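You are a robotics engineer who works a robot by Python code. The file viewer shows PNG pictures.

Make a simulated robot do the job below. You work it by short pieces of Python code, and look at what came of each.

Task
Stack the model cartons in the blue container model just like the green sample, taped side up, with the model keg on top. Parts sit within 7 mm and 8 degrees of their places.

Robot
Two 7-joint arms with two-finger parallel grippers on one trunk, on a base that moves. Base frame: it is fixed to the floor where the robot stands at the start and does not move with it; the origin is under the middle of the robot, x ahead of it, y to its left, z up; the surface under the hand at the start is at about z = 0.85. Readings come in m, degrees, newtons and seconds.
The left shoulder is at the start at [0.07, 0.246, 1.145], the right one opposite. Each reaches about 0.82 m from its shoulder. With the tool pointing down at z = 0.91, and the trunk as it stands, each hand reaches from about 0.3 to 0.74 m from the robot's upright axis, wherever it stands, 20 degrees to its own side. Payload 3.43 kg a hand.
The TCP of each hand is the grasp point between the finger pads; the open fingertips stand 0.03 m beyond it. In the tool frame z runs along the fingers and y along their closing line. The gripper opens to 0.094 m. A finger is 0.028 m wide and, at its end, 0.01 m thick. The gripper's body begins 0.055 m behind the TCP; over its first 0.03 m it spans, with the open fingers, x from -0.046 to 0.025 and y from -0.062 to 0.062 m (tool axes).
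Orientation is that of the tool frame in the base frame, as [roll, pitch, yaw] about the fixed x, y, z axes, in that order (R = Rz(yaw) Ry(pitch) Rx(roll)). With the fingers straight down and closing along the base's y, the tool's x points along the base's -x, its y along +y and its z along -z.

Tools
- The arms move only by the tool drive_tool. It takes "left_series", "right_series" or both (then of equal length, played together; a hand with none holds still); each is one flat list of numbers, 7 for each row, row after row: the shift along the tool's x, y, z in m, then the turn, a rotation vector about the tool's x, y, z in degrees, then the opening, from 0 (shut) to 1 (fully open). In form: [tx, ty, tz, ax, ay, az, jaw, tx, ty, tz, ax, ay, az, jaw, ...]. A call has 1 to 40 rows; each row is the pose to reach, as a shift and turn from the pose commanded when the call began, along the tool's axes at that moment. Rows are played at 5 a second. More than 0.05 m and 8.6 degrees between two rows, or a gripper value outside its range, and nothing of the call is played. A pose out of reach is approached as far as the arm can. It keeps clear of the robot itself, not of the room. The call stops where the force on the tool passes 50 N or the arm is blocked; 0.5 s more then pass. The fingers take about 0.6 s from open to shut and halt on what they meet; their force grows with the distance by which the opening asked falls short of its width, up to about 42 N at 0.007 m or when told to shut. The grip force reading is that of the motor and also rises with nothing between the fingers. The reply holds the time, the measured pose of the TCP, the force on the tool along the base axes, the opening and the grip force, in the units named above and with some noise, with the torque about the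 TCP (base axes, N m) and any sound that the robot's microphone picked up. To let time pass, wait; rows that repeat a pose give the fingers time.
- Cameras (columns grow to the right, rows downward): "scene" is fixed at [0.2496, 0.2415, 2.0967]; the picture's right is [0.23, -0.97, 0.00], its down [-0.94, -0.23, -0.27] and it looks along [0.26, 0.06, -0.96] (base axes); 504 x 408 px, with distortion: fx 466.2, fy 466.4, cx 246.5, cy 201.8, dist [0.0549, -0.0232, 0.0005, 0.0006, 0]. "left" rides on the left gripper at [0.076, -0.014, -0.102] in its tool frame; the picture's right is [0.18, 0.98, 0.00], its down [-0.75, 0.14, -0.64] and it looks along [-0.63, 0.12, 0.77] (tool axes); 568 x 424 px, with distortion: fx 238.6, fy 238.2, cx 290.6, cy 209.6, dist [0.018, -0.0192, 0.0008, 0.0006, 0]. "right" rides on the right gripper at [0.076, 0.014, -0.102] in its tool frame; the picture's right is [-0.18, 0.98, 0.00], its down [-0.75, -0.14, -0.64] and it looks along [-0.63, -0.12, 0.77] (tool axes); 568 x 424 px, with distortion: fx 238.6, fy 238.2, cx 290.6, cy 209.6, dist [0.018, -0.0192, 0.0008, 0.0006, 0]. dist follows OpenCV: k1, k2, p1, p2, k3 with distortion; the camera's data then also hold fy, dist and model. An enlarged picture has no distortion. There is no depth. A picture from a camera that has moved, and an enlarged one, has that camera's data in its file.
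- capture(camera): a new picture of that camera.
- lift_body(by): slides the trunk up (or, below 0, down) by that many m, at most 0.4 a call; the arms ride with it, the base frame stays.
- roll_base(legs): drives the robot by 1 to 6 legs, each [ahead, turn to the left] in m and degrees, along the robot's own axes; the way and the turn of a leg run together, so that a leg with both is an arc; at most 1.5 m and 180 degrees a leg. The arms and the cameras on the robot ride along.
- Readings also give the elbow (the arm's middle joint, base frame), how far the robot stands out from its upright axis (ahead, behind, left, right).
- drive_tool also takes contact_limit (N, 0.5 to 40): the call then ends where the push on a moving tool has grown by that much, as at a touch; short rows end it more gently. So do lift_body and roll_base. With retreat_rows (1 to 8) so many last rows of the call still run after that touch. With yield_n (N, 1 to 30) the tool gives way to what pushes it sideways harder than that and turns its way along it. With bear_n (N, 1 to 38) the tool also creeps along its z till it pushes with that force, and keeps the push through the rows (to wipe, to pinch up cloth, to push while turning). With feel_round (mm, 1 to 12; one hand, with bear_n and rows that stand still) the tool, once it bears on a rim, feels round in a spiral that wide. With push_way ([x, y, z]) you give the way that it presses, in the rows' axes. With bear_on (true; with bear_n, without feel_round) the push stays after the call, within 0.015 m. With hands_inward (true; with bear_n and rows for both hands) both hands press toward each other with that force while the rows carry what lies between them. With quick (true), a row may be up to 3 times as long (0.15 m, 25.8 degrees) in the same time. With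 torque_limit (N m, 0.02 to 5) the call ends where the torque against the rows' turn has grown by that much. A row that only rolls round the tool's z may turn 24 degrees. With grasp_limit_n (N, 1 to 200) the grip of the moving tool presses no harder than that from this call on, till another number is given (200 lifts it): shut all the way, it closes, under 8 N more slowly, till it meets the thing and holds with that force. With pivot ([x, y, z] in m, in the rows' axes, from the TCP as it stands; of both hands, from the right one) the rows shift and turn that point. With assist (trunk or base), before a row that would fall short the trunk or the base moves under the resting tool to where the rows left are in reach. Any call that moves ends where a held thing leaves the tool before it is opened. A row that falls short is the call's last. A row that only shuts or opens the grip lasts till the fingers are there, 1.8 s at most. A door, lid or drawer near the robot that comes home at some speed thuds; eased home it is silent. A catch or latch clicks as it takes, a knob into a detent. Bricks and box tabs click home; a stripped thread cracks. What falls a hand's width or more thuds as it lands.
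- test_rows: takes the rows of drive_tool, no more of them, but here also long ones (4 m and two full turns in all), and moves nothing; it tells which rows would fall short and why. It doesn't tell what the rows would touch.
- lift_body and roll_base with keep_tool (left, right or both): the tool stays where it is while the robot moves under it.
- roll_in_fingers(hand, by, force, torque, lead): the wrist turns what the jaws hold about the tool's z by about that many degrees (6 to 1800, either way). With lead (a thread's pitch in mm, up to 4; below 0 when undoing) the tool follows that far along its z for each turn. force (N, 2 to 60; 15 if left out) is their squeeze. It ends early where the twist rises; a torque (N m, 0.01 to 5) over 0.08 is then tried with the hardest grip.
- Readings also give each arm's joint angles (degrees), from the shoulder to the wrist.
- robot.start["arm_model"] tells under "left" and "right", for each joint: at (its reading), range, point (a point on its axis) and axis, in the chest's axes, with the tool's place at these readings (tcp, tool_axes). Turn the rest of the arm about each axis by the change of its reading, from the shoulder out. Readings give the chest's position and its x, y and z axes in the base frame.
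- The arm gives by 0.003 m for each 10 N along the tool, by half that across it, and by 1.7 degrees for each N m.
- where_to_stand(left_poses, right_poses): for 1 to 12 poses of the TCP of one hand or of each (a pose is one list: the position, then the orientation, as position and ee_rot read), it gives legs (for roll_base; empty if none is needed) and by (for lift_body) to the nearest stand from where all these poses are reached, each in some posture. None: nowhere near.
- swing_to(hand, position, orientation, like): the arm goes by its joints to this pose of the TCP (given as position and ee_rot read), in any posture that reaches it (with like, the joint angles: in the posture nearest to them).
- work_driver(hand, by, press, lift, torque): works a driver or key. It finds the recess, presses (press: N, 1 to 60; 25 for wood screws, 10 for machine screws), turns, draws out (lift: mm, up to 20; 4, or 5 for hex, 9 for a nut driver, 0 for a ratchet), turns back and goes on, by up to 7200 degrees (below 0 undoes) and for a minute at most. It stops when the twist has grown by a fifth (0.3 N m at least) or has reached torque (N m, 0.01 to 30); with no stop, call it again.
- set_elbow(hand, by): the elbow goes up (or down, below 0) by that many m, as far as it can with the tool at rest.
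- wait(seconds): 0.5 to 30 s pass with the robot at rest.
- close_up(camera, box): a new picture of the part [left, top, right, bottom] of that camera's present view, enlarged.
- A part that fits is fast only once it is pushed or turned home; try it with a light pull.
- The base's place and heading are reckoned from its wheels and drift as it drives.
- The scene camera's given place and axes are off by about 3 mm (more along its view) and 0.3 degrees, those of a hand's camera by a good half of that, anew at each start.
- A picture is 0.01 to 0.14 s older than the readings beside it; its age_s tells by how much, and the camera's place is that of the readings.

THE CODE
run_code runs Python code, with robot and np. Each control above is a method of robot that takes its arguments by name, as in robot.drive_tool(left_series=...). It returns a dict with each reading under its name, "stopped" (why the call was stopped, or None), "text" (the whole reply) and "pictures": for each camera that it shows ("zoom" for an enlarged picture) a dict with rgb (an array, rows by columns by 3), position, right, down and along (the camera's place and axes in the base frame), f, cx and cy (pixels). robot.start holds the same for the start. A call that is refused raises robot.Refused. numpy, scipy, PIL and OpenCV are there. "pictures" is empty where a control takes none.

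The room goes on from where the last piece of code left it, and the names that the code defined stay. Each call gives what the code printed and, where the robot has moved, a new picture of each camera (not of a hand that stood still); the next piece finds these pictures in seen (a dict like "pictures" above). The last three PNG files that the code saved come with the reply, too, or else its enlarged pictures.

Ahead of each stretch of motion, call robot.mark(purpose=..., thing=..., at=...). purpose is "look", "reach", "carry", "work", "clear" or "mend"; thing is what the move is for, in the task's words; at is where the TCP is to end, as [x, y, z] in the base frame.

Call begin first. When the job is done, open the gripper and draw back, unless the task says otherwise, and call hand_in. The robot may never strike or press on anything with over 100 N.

Request:
begin()

```text
The code runs in /workdir/runs/start0.
time_s: 0.0
left_position: [0.4862, 0.3567, 1.2957]
left_ee_rot: [-180.0, 0.0, 179.9]
left_force: [0.7, 0.3, 0.2]
left_ft_torque: [-0.02, 0.01, -0.02]
left_width: 0.0943
left_finger_force: 0.2
left_joint angles: [165.1, 1.0, -18.0, 68.7, 44.2, -119.3, 23.3]
left_elbow: [0.1728, 0.2608, 1.4203]
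right_position: [0.4707, -0.1453, 1.1957]
right_ee_rot: [-180.0, -0.1, -180.0]
right_force: [-0.7, 0.2, -0.2]
right_ft_torque: [-0.03, 0.03, -0.01]
right_width: 0.094
right_finger_force: 0.1
right_joint angles: [166.9, 8.0, 23.3, 92.1, 15.9, -94.7, 52.3]
right_elbow: [0.1599, -0.2741, 1.4218]
trunk travel left (down, up): [-0.725, 0.115]
robot x, y, heading: [-0.0009, 0.0011, -0.1]
stands out: [0.541, 0.272, 0.418, 0.34]
chest position: [-0.0005, -0.0009, 1.1443]
chest axes: [[1.0, 0.0, -0.0001], [0.0, 1.0, 0.0], [0.0001, 0.0, 1.0]]
at 0 s; pictures: scene, right, left
```

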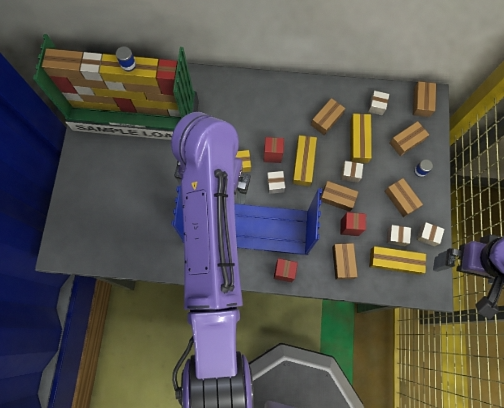

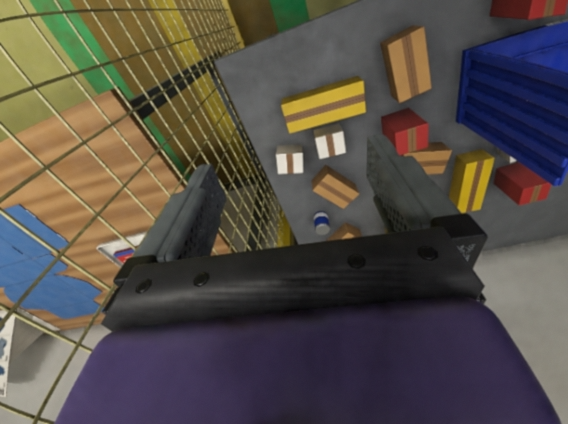

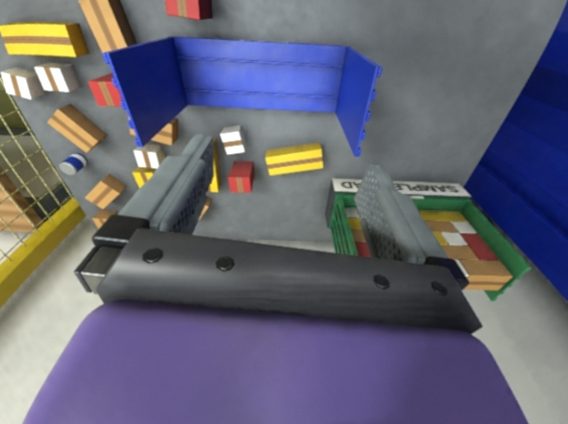

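```python
import numpy as np, cv2
from PIL import Image
print(robot.start.keys())
for k,v in robot.start['pictures'].items():
    print(k,{a:(b if a!='rgb' else b.shape) for a,b in v.items()})
print(robot.start['arm_model'])
z1=robot.close_up(camera='scene',box=[25,25,215,165])
print({a:(b if a!='rgb' else b.shape) for a,b in z1['pictures']['zoom'].items()})
z2=robot.close_up(camera='scene',box=[225,65,455,300])
z3=robot.close_up(camera='scene',box=[160,130,345,295])
```

```text
dict_keys(['stopped', 'text', 'time_s', 'left_position', 'left_ee_rot', 'left_force', 'left_ft_torque', 'left_width', 'left_finger_force', 'left_joint angles', 'left_elbow', 'right_position', 'right_ee_rot', 'right_force', 'right_ft_torque', 'right_width', 'right_finger_force', 'right_joint angles', 'right_elbow', 'trunk travel left (down, up)', 'robot x, y, heading', 'stands out', 'chest position', 'chest axes', 'pictures', 'arm_model'])
scene {'position': array([0.2496, 0.2415, 2.0967]), 'right': array([ 0.2346, -0.9721,  0.    ]), 'down': array([-0.936 , -0.2259, -0.27  ]), 'along': array([ 0.2624,  0.0633, -0.9629]), 'f': 466.2, 'cx': 246.5, 'cy': 201.8, 'fy': 466.4, 'dist': array([ 0.0549, -0.0232,  0.0005,  0.0006,  0.    ]), 'model': 'radial', 'age_s': 0.025, 'rgb': (408, 504, 3)}
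right {'position': array([ 0.3943, -0.1317,  1.2972]), 'right': array([ 1.828e-01,  9.831e-01, -3.000e-04]), 'down': array([ 0.755 , -0.1402,  0.6406]), 'along': array([ 0.6298, -0.1174, -0.7679]), 'f': 238.6, 'cx': 290.6, 'cy': 209.6, 'fy': 238.2, 'dist': array([ 0.018 , -0.0192,  0.0008,  0.0006,  0.    ]), 'model': 'radial', 'age_s': 0.023, 'rgb': (424, 568, 3)}
left {'position': array([0.4099, 0.3424, 1.3983]), 'right': array([-1.834e-01,  9.830e-01,  6.000e-04]), 'down': array([0.7531, 0.1401, 0.6428]), 'along': array([ 0.6318,  0.1183, -0.7661]), 'f': 238.6, 'cx': 290.6, 'cy': 209.6, 'fy': 238.2, 'dist': array([ 0.018 , -0.0192,  0.0008,  0.0006,  0.    ]), 'model': 'radial', 'age_s': 0.015, 'rgb': (424, 568, 3)}
{'left': {'at': [165.05, 0.98, -18.01, 68.7, 44.21, -119.32, 23.27], 'range': [[-66.0, 170.0], [-23.0, 147.0], [-147.0, 147.0], [2.0, 144.0], [-164.0, 164.0], [-164.0, 164.0], [-172.0, 172.0]], 'point': [[0.0699, 0.177, 0.0001], [0.0699, 0.2462, 0.0001], [0.0922, 0.2477, 0.084], [0.1717, 0.2603, 0.2724], [0.2705, 0.289, 0.3144], [0.4862, 0.3559, 0.3412], [0.4862, 0.3559, 0.2862]], 'axis': [[0.0, -1.0, 0.0], [-0.9662, 0.0, 0.2578], [-0.2578, -0.0171, -0.9661], [-0.3029, 0.9509, 0.064], [-0.9485, -0.2942, -0.1178], [-0.3426, -0.7956, 0.4997], [-0.0008, -0.0003, 1.0]], 'slides': [False, False, False, False, False, False, False], 'tcp': [0.4863, 0.3559, 0.1512], 'tool_axes': [[-1.0, 0.0001, -0.0008], [0.0001, 1.0, 0.0003], [0.0008, 0.0003, -1.0]]}, 'right': {'at': [166.93, 7.97, 23.26, 92.07, 15.93, -94.66, 52.27], 'range': [[-66.0, 170.0], [-23.0, 147.0], [-147.0, 147.0], [2.0, 144.0], [-164.0, 164.0], [-164.0, 164.0], [-172.0, 172.0]], 'point': [[0.0699, -0.1771, 0.0001], [0.0699, -0.2463, 0.0001], [0.0893, -0.2584, 0.0839], [0.1616, -0.2749, 0.2748], [0.2654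, -0.2362, 0.283], [0.4697, -0.1462, 0.24], [0.4698, -0.1462, 0.185]], 'axis': [[0.0, -1.0, 0.0], [0.9741, 0.0, -0.226], [0.2238, -0.1387, 0.9647], [-0.356, 0.9098, 0.2134], [0.8986, 0.3959, -0.189], [0.685, -0.53, -0.5], [0.0003, 0.0, -1.0]], 'slides': [False, False, False, False, False, False, False], 'tcp': [0.4698, -0.1462, 0.05], 'tool_axes': [[-1.0, 0.0, -0.0003], [0.0, 1.0, 0.0], [0.0003, 0.0, -1.0]]}}
{'position': array([0.2496, 0.2415, 2.0967]), 'right': array([ 0.2346, -0.9721,  0.    ]), 'down': array([-0.936 , -0.2259, -0.27  ]), 'along': array([ 0.2624,  0.0633, -0.9629]), 'f': 1250.1, 'cx': 587.8, 'cy': 488.3, 'age_s': 0.025, 'rgb': (408, 504, 3)}
at 0 s; pictures: 002_zoom.png, 003_zoom.png, 004_zoom.png
```

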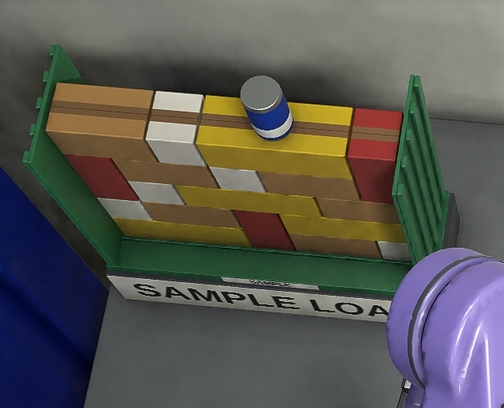

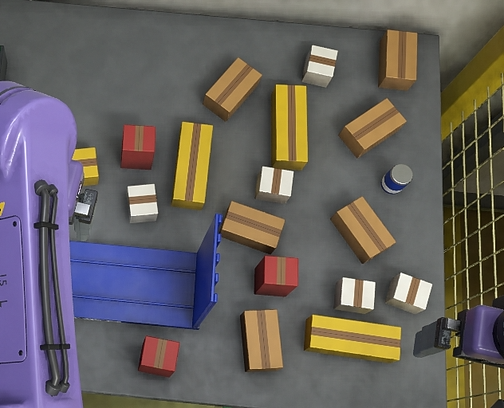

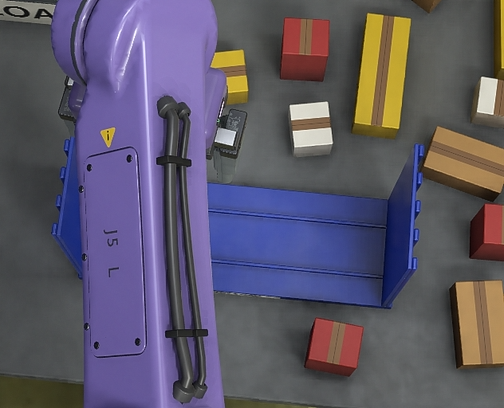

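```python
import os, pickle
def zoom(cam,box):
    return robot.close_up(camera=cam,box=[int(b) for b in box])['pictures']['zoom']
def save(img,name,s=1):
    if s!=1: img=cv2.resize(img,None,fx=s,fy=s,interpolation=cv2.INTER_CUBIC)
    Image.fromarray(img).save(name)
zA=zoom('scene',[30,35,125,130]); zB=zoom('scene',[105,35,205,135])
zL=zoom('left',[320,165,540,310])
save(zA['rgb'],'a.png',2);save(zB['rgb'],'b.png',2);save(zL['rgb'],'c.png',2)
print({a:(b if a!='rgb' else b.shape) for a,b in zA.items()})
print({a:(b if a!='rgb' else b.shape) for a,b in zB.items()})
print({a:(b if a!='rgb' else b.shape) for a,b in zL.items()})
```

```text
{'position': array([0.2496, 0.2415, 2.0967]), 'right': array([ 0.2346, -0.9721,  0.    ]), 'down': array([-0.936 , -0.2259, -0.27  ]), 'along': array([ 0.2624,  0.0633, -0.9629]), 'f': 2020.3, 'cx': 977.1, 'cy': 716.2, 'age_s': 0.025, 'rgb': (408, 504, 3)}
{'position': array([0.2496, 0.2415, 2.0967]), 'right': array([ 0.2346, -0.9721,  0.    ]), 'down': array([-0.936 , -0.2259, -0.27  ]), 'along': array([ 0.2624,  0.0633, -0.9629]), 'f': 1918.5, 'cx': 626.5, 'cy': 681.7, 'age_s': 0.025, 'rgb': (408, 504, 3)}
{'position': array([0.4099, 0.3424, 1.3983]), 'right': array([-1.834e-01,  9.830e-01,  6.000e-04]), 'down': array([0.7531, 0.1401, 0.6428]), 'along': array([ 0.6318,  0.1183, -0.7661]), 'f': 611.7, 'cx': -75.2, 'cy': 138.8, 'age_s': 0.015, 'rgb': (421, 568, 3)}
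at 0 s; pictures: a.png, b.png, c.png
```

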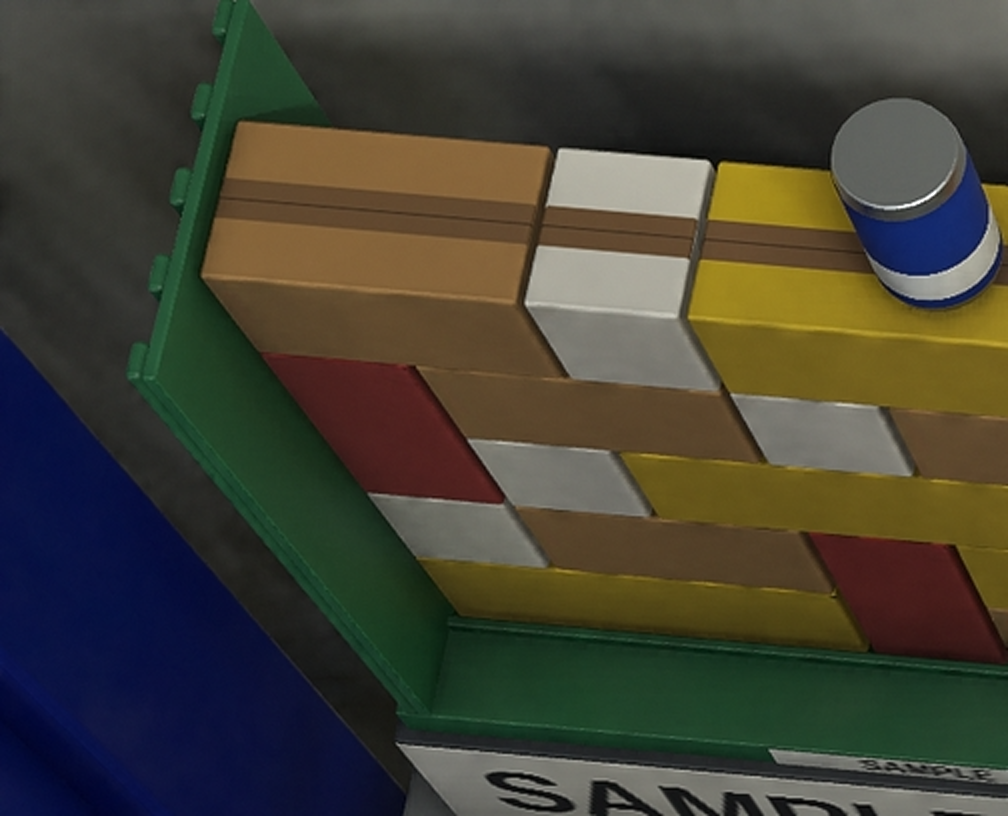

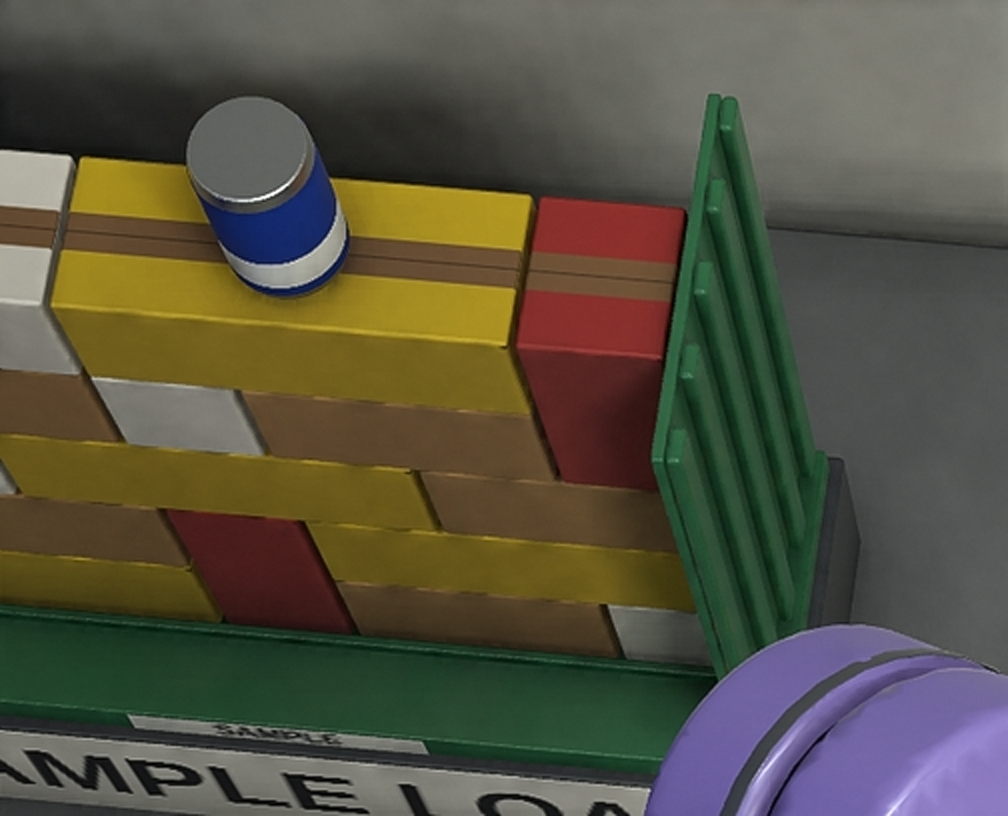

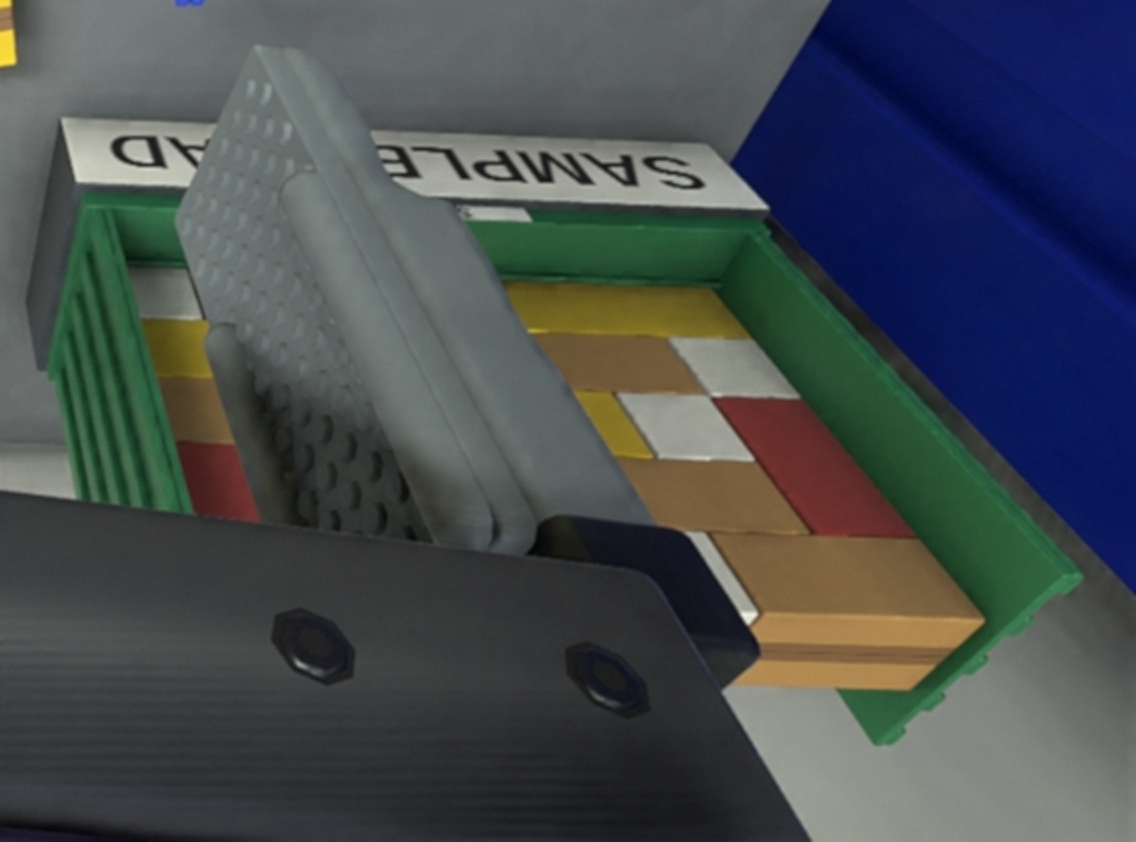

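```python
def camK(p):
    return np.array([[p['f'],0,p['cx']],[0,p.get('fy',p['f']),p['cy']],[0,0,1.]])
def camR(p): return np.array([p['right'],p['down'],p['along']],float)
def camD(p): return np.array(p.get('dist',np.zeros(5)),float)
def ray(p,u,v):
    n=cv2.undistortPoints(np.array([[[u,v]]],float),camK(p),camD(p))[0,0]
    d=camR(p).T@np.array([n[0],n[1],1]); return np.array(p['position'],float),d/np.linalg.norm(d)
def proj(p,P):
    P=np.atleast_2d(P); Q=(P-p['position'])@camR(p).T
    x=Q[:,0]/Q[:,2];y=Q[:,1]/Q[:,2];k1,k2,p1,p2,k3=camD(p);r=x*x+y*y
    s=1+k1*r+k2*r*r+k3*r**3
    xd=x*s+2*p1*x*y+p2*(r+2*x*x); yd=y*s+p1*(r+2*y*y)+2*p2*x*y
    return np.c_[xd*p['f']+p['cx'],yd*p.get('fy',p['f'])+p['cy']]
def onz(p,u,v,z):
    o,d=ray(p,u,v); return o+d*(z-o[2])/d[2]
def tri(obs):
    A=np.zeros((3,3));b=np.zeros(3);rs=[ray(*o) for o in obs]
    for o,d in rs:
        M=np.eye(3)-np.outer(d,d);A+=M;b+=M@o
    P=np.linalg.solve(A,b)
    return P,[round(float(np.linalg.norm(np.cross(P-o,d))),4) for o,d in rs]
np.set_printoptions(precision=4,suppress=True,linewidth=160)
zC=zoom('scene',[232,175,342,265]); zLc=zoom('left',[90,10,250,160]); zLd=zoom('left',[240,20,400,180])
save(zC['rgb'],'a.png',2);save(zLc['rgb'],'b.png',2);save(zLd['rgb'],'c.png',2)
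for z in (zC,zLc,zLd): print(z['rgb'].shape,z['f'])
```

```text
(408, 504, 3) 2118.2
(421, 568, 3) 652.2
(421, 568, 3) 626.9
at 0 s; pictures: a.png, b.png, c.png
```

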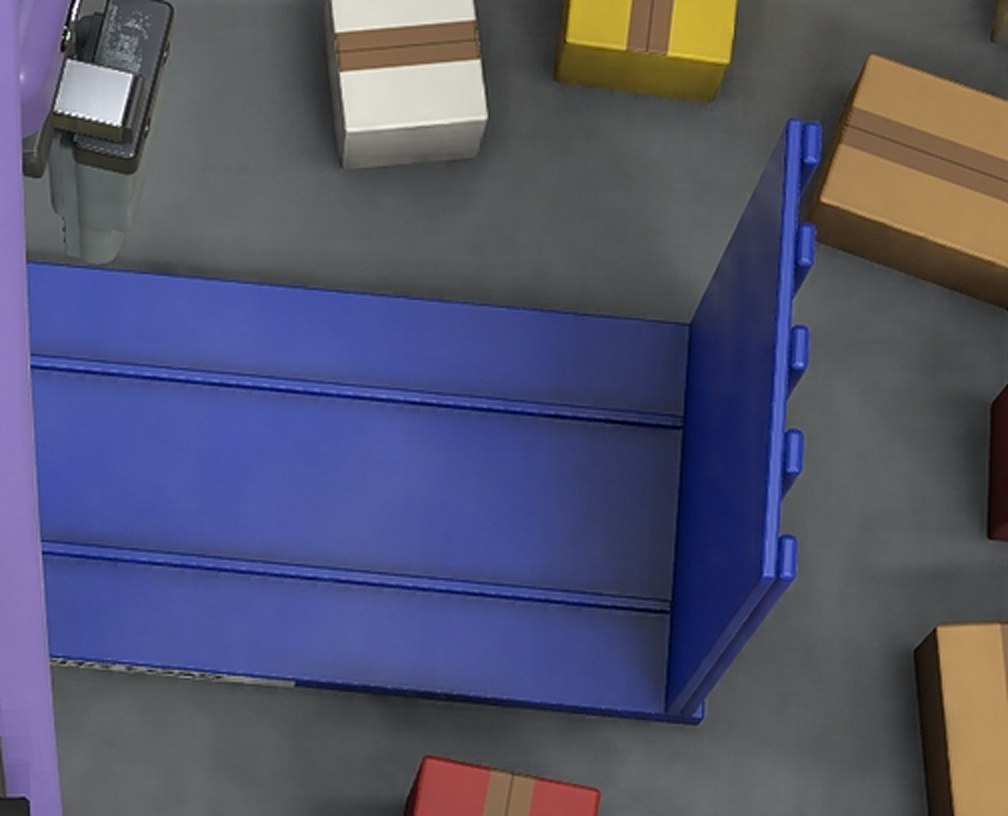

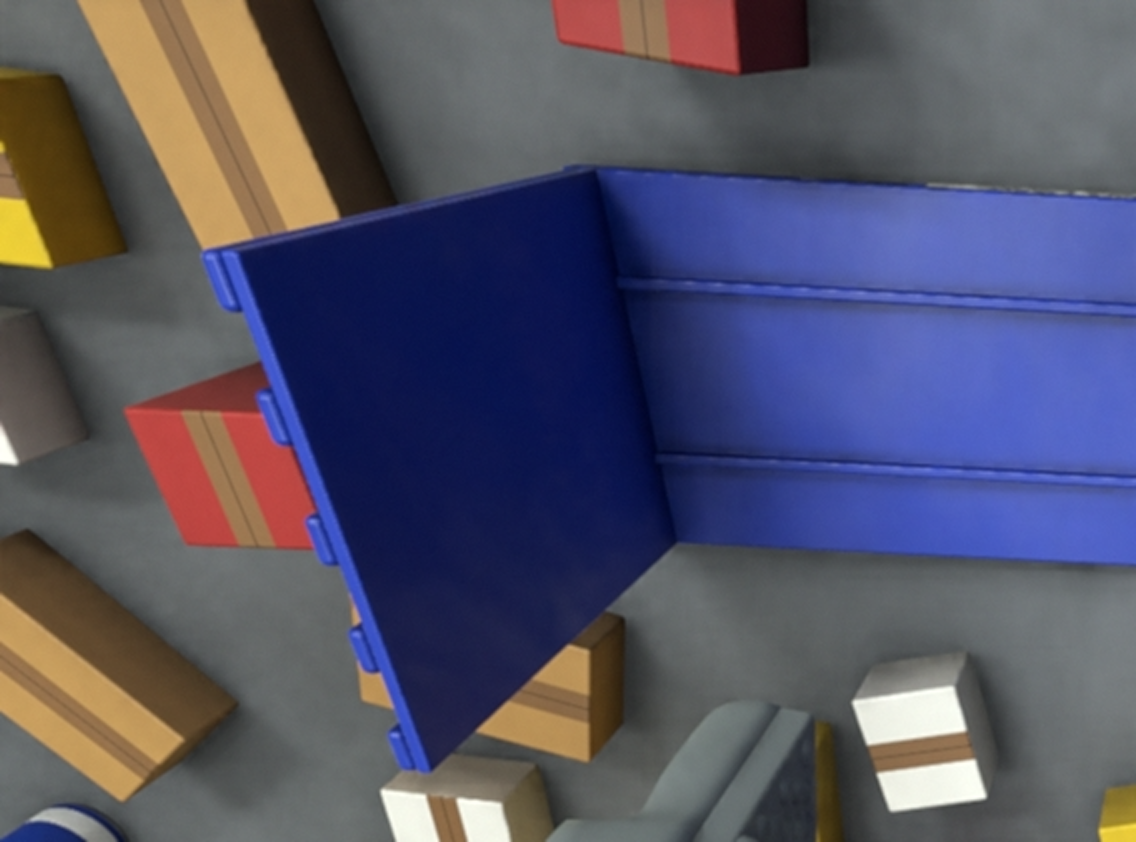

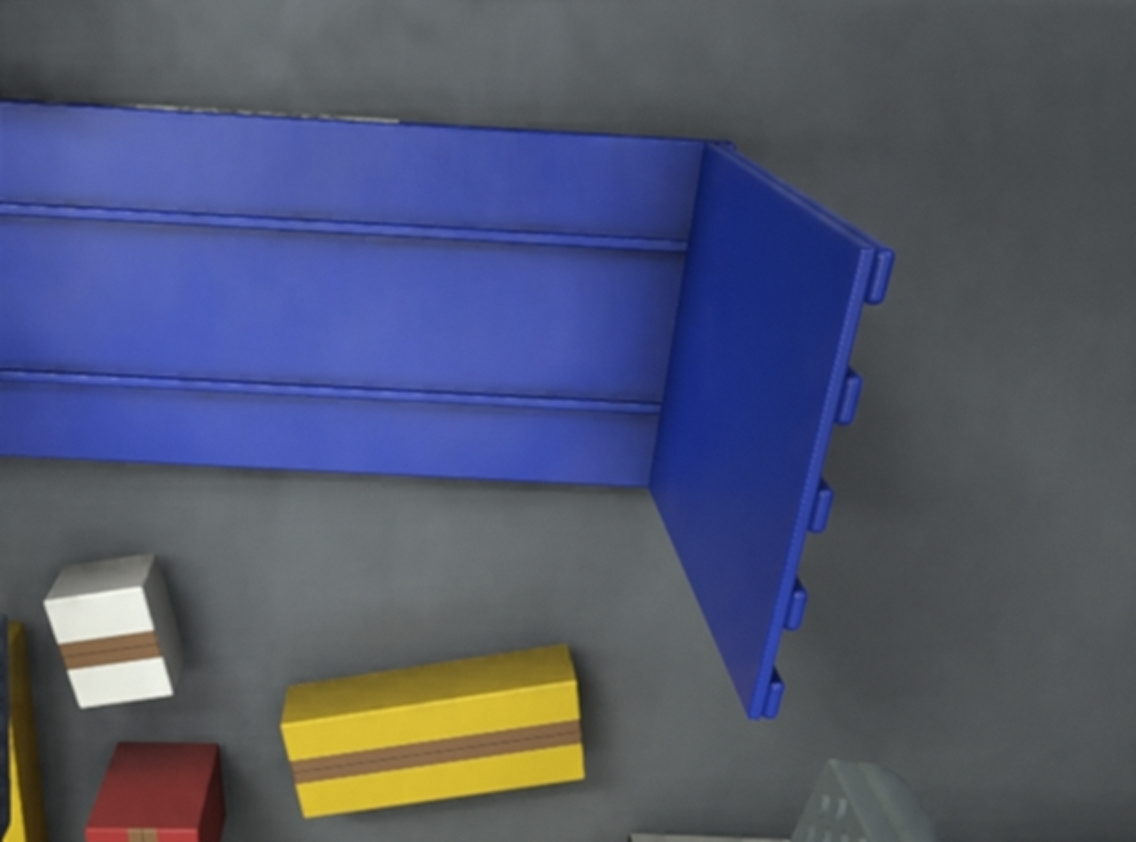

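```python
def h(u,v,s=2): return ((u+.5)/s-.5,(v+.5)/s-.5)
def T(*a):
    return tri([(p,*h(u,v)) for p,u,v in a])
print('R wall floor far',T((zC,690,323),(zLc,677,541)))
print('R wall floor near',T((zC,666,710),(zLc,596,170)))
print('R wall top far',T((zC,789,120),(zLc,431,769)))
print('R wall top near',T((zC,762,577),(zLc,240,253)))
print('rail far',T((zC,683,421),(zLc,657,458)))
print('rail near',T((zC,671,605),(zLc,620,283)))
print('white top near-left',T((zC,344,132),(zLc,958,686)))
print('white top near-right',T((zC,487,119),(zLc,853,703)))
print('white bot near-left',T((zC,343,168),(zLc,966,652)))
print('white bot near-right',T((zC,477,157),(zLc,870,665)))
print('sample top front left',T((zA,202,276),(zL,984,619)))
print('sample top back left',T((zA,238,121),(zL,911,689)))
print('sample top front 2',T((zA,522,304),(zL,762,614)))
print('sample bot front left',T((zA,460,616),(zL,715,288)))
print('sample wall top front',T((zA,155,380),(zL,1062,574)))
print('sample wall top back',T((zA,247,0),(zL,876,742)))
print('sample row4 top left',T((zA,262,353),(zL,918,538)))
print('sample row2 top left',T((zA,369,493),(zL,797,398)))
print('sample row1 top left',T((zA,417,558),(zL,750,338)))
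```

```text
R wall floor far (array([0.6021, 0.1556, 0.8632]), [0.0015, 0.0015])
R wall floor near (array([0.4863, 0.1379, 0.8577]), [0.0012, 0.0012])
R wall top far (array([0.6017, 0.1561, 1.0675]), [0.001, 0.001])
R wall top near (array([0.4855, 0.1389, 1.0641]), [0.0015, 0.0015])
rail far (array([0.5718, 0.1516, 0.865 ]), [0.0018, 0.0018])
rail near (array([0.5173, 0.1431, 0.8607]), [0.0017, 0.0017])
white top near-left (array([0.6266, 0.2701, 0.8949]), [0.0019, 0.0019])
white top near-right (array([0.6402, 0.2297, 0.8966]), [0.0021, 0.0021])
white bot near-left (array([0.625 , 0.2684, 0.8639]), [0.0018, 0.0018])
white bot near-right (array([0.6383, 0.2295, 0.8628]), [0.0017, 0.0017])
sample top front left (array([0.7232, 0.8451, 1.1227]), [0.0023, 0.0023])
sample top back left (array([0.7703, 0.8515, 1.1237]), [0.0022, 0.0022])
sample top front 2 (array([0.7341, 0.7565, 1.1246]), [0.002, 0.002])
sample bot front left (array([0.7188, 0.841 , 0.9332]), [0.002, 0.002])
sample wall top front (array([0.6886, 0.8439, 1.1269]), [0.0025, 0.0025])
sample wall top back (array([0.8047, 0.8602, 1.1273]), [0.0018, 0.0018])
sample row4 top left (array([0.7219, 0.8434, 1.0854]), [0.0022, 0.0022])
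sample row2 top left (array([0.7233, 0.8441, 1.0041]), [0.0028, 0.0028])
sample row1 top left (array([0.7223, 0.8438, 0.9649]), [0.0027, 0.0027])
at 0 s; pictures: none, as the robot has not moved
```

```python
import time
def mosaic(cam,box,k=4,tile=None):
    # undistorted high-res picture of part of the present view
    W,H=(504,408) if cam=='scene' else (568,424)
    f0=466.2 if cam=='scene' else 238.6
    tw,th=W/k*0.85,H/k*0.85
    nx=max(1,int(np.ceil((box[2]-box[0])/tw)));ny=max(1,int(np.ceil((box[3]-box[1])/th)))
    xs=np.linspace(box[0],box[2],nx+1);ys=np.linspace(box[1],box[3],ny+1)
    zs=[]
    for i in range(nx):
        for j in range(ny):
            zs.append(zoom(cam,[np.floor(xs[i]),np.floor(ys[j]),np.ceil(xs[i+1]),np.ceil(ys[j+1])]))
    F=f0*k
    x0=min(-z['cx']/z['f'] for z in zs);x1=max((z['rgb'].shape[1]-z['cx'])/z['f'] for z in zs)
    y0=min(-z['cy']/z['f'] for z in zs);y1=max((z['rgb'].shape[0]-z['cy'])/z['f'] for z in zs)
    Wm,Hm=int((x1-x0)*F),int((y1-y0)*F);cx,cy=-x0*F,-y0*F
    acc=np.zeros((Hm,Wm,3),np.float32);wt=np.zeros((Hm,Wm),np.float32)
    for z in zs:
        s=F/z['f'];M=np.array([[s,0,cx-s*z['cx']],[0,s,cy-s*z['cy']]])
        hh,ww=z['rgb'].shape[:2]
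        w=np.minimum.outer(np.minimum(np.arange(hh),np.arange(hh)[::-1]),np.minimum(np.arange(ww),np.arange(ww)[::-1])).astype(np.float32)
        w=np.clip(w-1,0,30)
        w2=cv2.warpAffine(w,M,(Wm,Hm))
        acc+=cv2.warpAffine(z['rgb'].astype(np.float32),M,(Wm,Hm),flags=cv2.INTER_CUBIC,borderMode=cv2.BORDER_REPLICATE)*w2[...,None];wt+=w2
    img=np.clip(acc/np.maximum(wt,1e-6)[...,None],0,255).astype(np.uint8)
    z=zs[0]
    return dict(rgb=img,position=np.array(z['position']),right=np.array(z['right']),down=np.array(z['down']),along=np.array(z['along']),f=F,cx=cx,cy=cy,cam=cam,valid=wt>0.5)
t=time.time()
S0=mosaic('scene',[20,25,460,315],5); print(time.time()-t,S0['rgb'].shape)
L0=mosaic('left',[0,0,540,310],3); R0=mosaic('right',[200,0,568,260],3)
print(time.time()-t,L0['rgb'].shape,R0['rgb'].shape)
save(S0['rgb'][150:1450,1000:],'a.png');save(L0['rgb'],'b.png');save(R0['rgb'],'c.png')
```

```text
35.51858568191528 (1452, 2176, 3)
57.468647480010986 (1016, 1778, 3) (847, 1169, 3)
at 0 s; pictures: a.png, b.png, c.png
```

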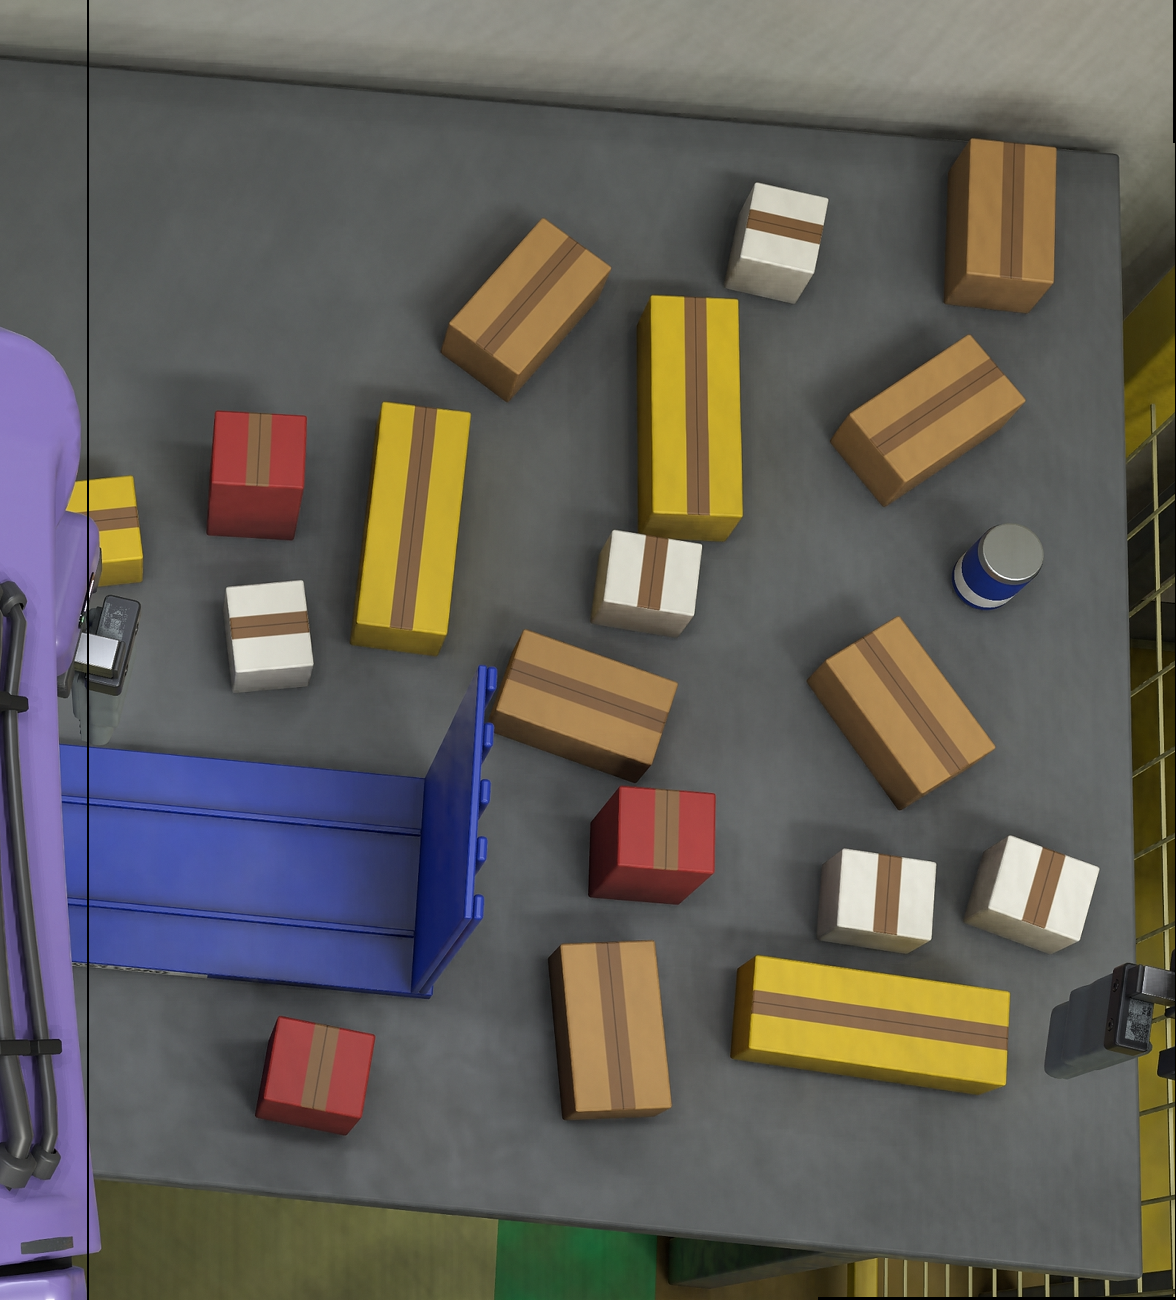

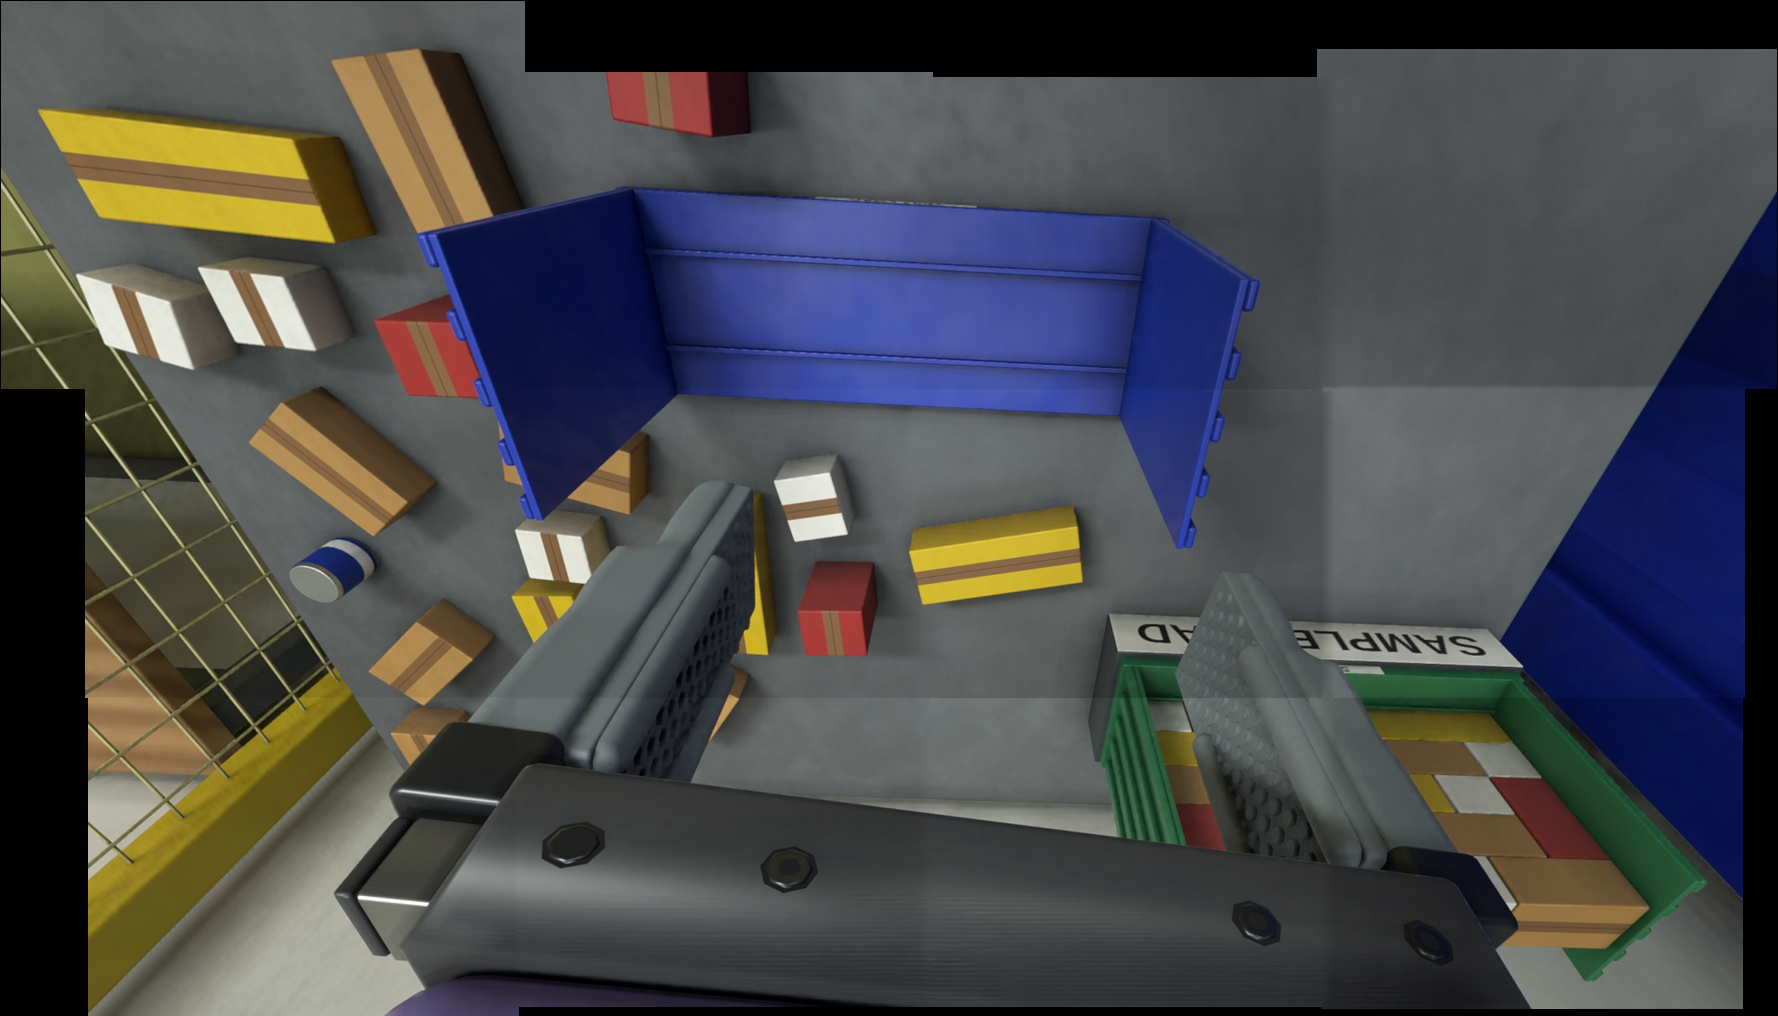

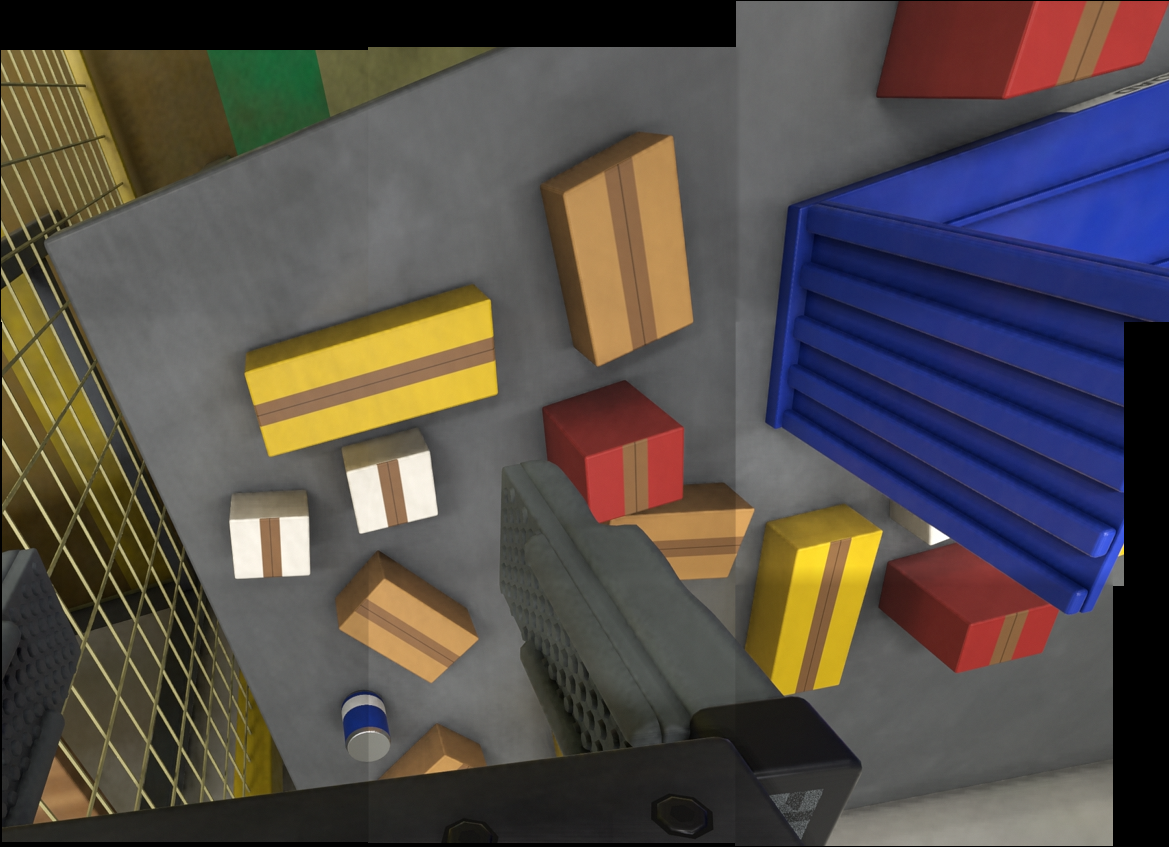

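```python
from scipy.spatial.transform import Rotation as Rot
from scipy.optimize import least_squares
from scipy.ndimage import map_coordinates, gaussian_filter
# tape end points on the top faces in the scene mosaic crop
tape={'W1':((231,627),(310,622)),'W2':((748,220),(822,234)),'W3':((657,537),(649,608)),'W4':((891,856),(886,934)),'W5':((1053,851),(1036,925)),
'R1':((260,414),(257,485)),'R2':((668,790),(665,869)),'R3':((326,1025),(314,1108)),
'B1':((576,243),(484,347)),'B2':((1014,143),(1011,277)),'B3':((997,368),(876,448)),'B4':((510,668),(664,722)),'B5':((865,638),(957,769)),'B6':((608,943),(623,1110)),
'Y1':((426,407),(402,627)),'Y2':((695,297),(698,514)),'Y3':((752,1002),(1008,1037))}
dims={'W':[0.043,0.048,0.04],'R':[0.043,0.048,0.08],'B':[0.088,0.048,0.04],'Y':[0.133,0.048,0.04]}
ZT=0.853
obj={}
for n,(a,b) in tape.items():
    z=ZT+dims[n[0]][2]
    A=onz(S0,a[0]+1000,a[1]+150,z);B=onz(S0,b[0]+1000,b[1]+150,z)
    d=A-B; obj[n]=np.array([*((A+B)/2)[:2],np.arctan2(d[1],d[0])]); print(n,obj[n][:2],np.degrees(obj[n][2]).round(1),np.linalg.norm(d).round(4))
A=onz(L0,916,578,ZT+.04);B=onz(L0,1080,555,ZT+.04);d=A-B;obj['Y4']=np.array([*((A+B)/2)[:2],np.arctan2(d[1],d[0])]);print(obj['Y4'],np.linalg.norm(d))
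print('keg',tri([(S0,2011,701),(L0,316,582),(R0,368,745)]))
for c in [(1118,155),(1140,1280),(95,1175),(0,58)]: print('table',onz(S0,c[0]+1000,c[1]+150,ZT))
print('table corner',tri([(S0,2140,1430),(R0,46,243)]))
for c in [(1151,220),(1119,415),(634,190),(678,394)]: print('cont',onz(L0,*c,0.86))
for c in [(1243,281),(1177,546),(438,235),(543,518)]: print('cont top',onz(L0,*c,1.065))
```

```text
W1 [0.6567 0.2558] 107.4 0.0431
W2 [0.9588 0.0222] 91.6 0.0425
W3 [0.7351 0.059 ] 4.0 0.0417
W4 [ 0.5869 -0.0928] 4.9 0.0423
W5 [ 0.6099 -0.1721] -4.8 0.0419
R1 [0.7382 0.2831] 10.4 0.041
R2 [0.5829 0.034 ] 7.8 0.0418
R3 [0.4227 0.1809] 4.0 0.0419
B1 [0.8831 0.1556] -26.9 0.0849
B2 [ 1.0004 -0.1026] 6.5 0.0857
B3 [ 0.8682 -0.078 ] -42.6 0.0868
B4 [0.6577 0.0815] 83.1 0.0868
B5 [ 0.6941 -0.0888] 43.8 0.085
B6 [0.4851 0.0345] 15.4 0.0868
Y1 [0.7369 0.1926] 5.8 0.1304
Y2 [0.839  0.0528] 10.5 0.1312
Y3 [ 0.5204 -0.0982] 95.7 0.1324
[ 0.6822  0.4032 -1.2305] 0.1310926456202201
keg (array([ 0.7934, -0.1295,  0.8965]), [0.0017, 0.0007, 0.0021])
table [ 1.0759 -0.1703  0.853 ]
table [ 0.4261 -0.2613  0.853 ]
table [0.351  0.2797 0.853 ]
table [0.983  0.4932 0.853 ]
table corner (array([ 0.4345, -0.2744,  0.8167]), [0.0035, 0.0035])
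cont [0.4442 0.4546 0.86  ]
cont [0.5617 0.4707 0.86  ]
cont [0.4876 0.139  0.86  ]
cont [0.6057 0.155  0.86  ]
cont top [0.4439 0.4553 1.065 ]
cont top [0.5611 0.4706 1.065 ]
cont top [0.4869 0.1393 1.065 ]
cont top [0.6043 0.1553 1.065 ]
at 0 s; pictures: none, as the robot has not moved
```

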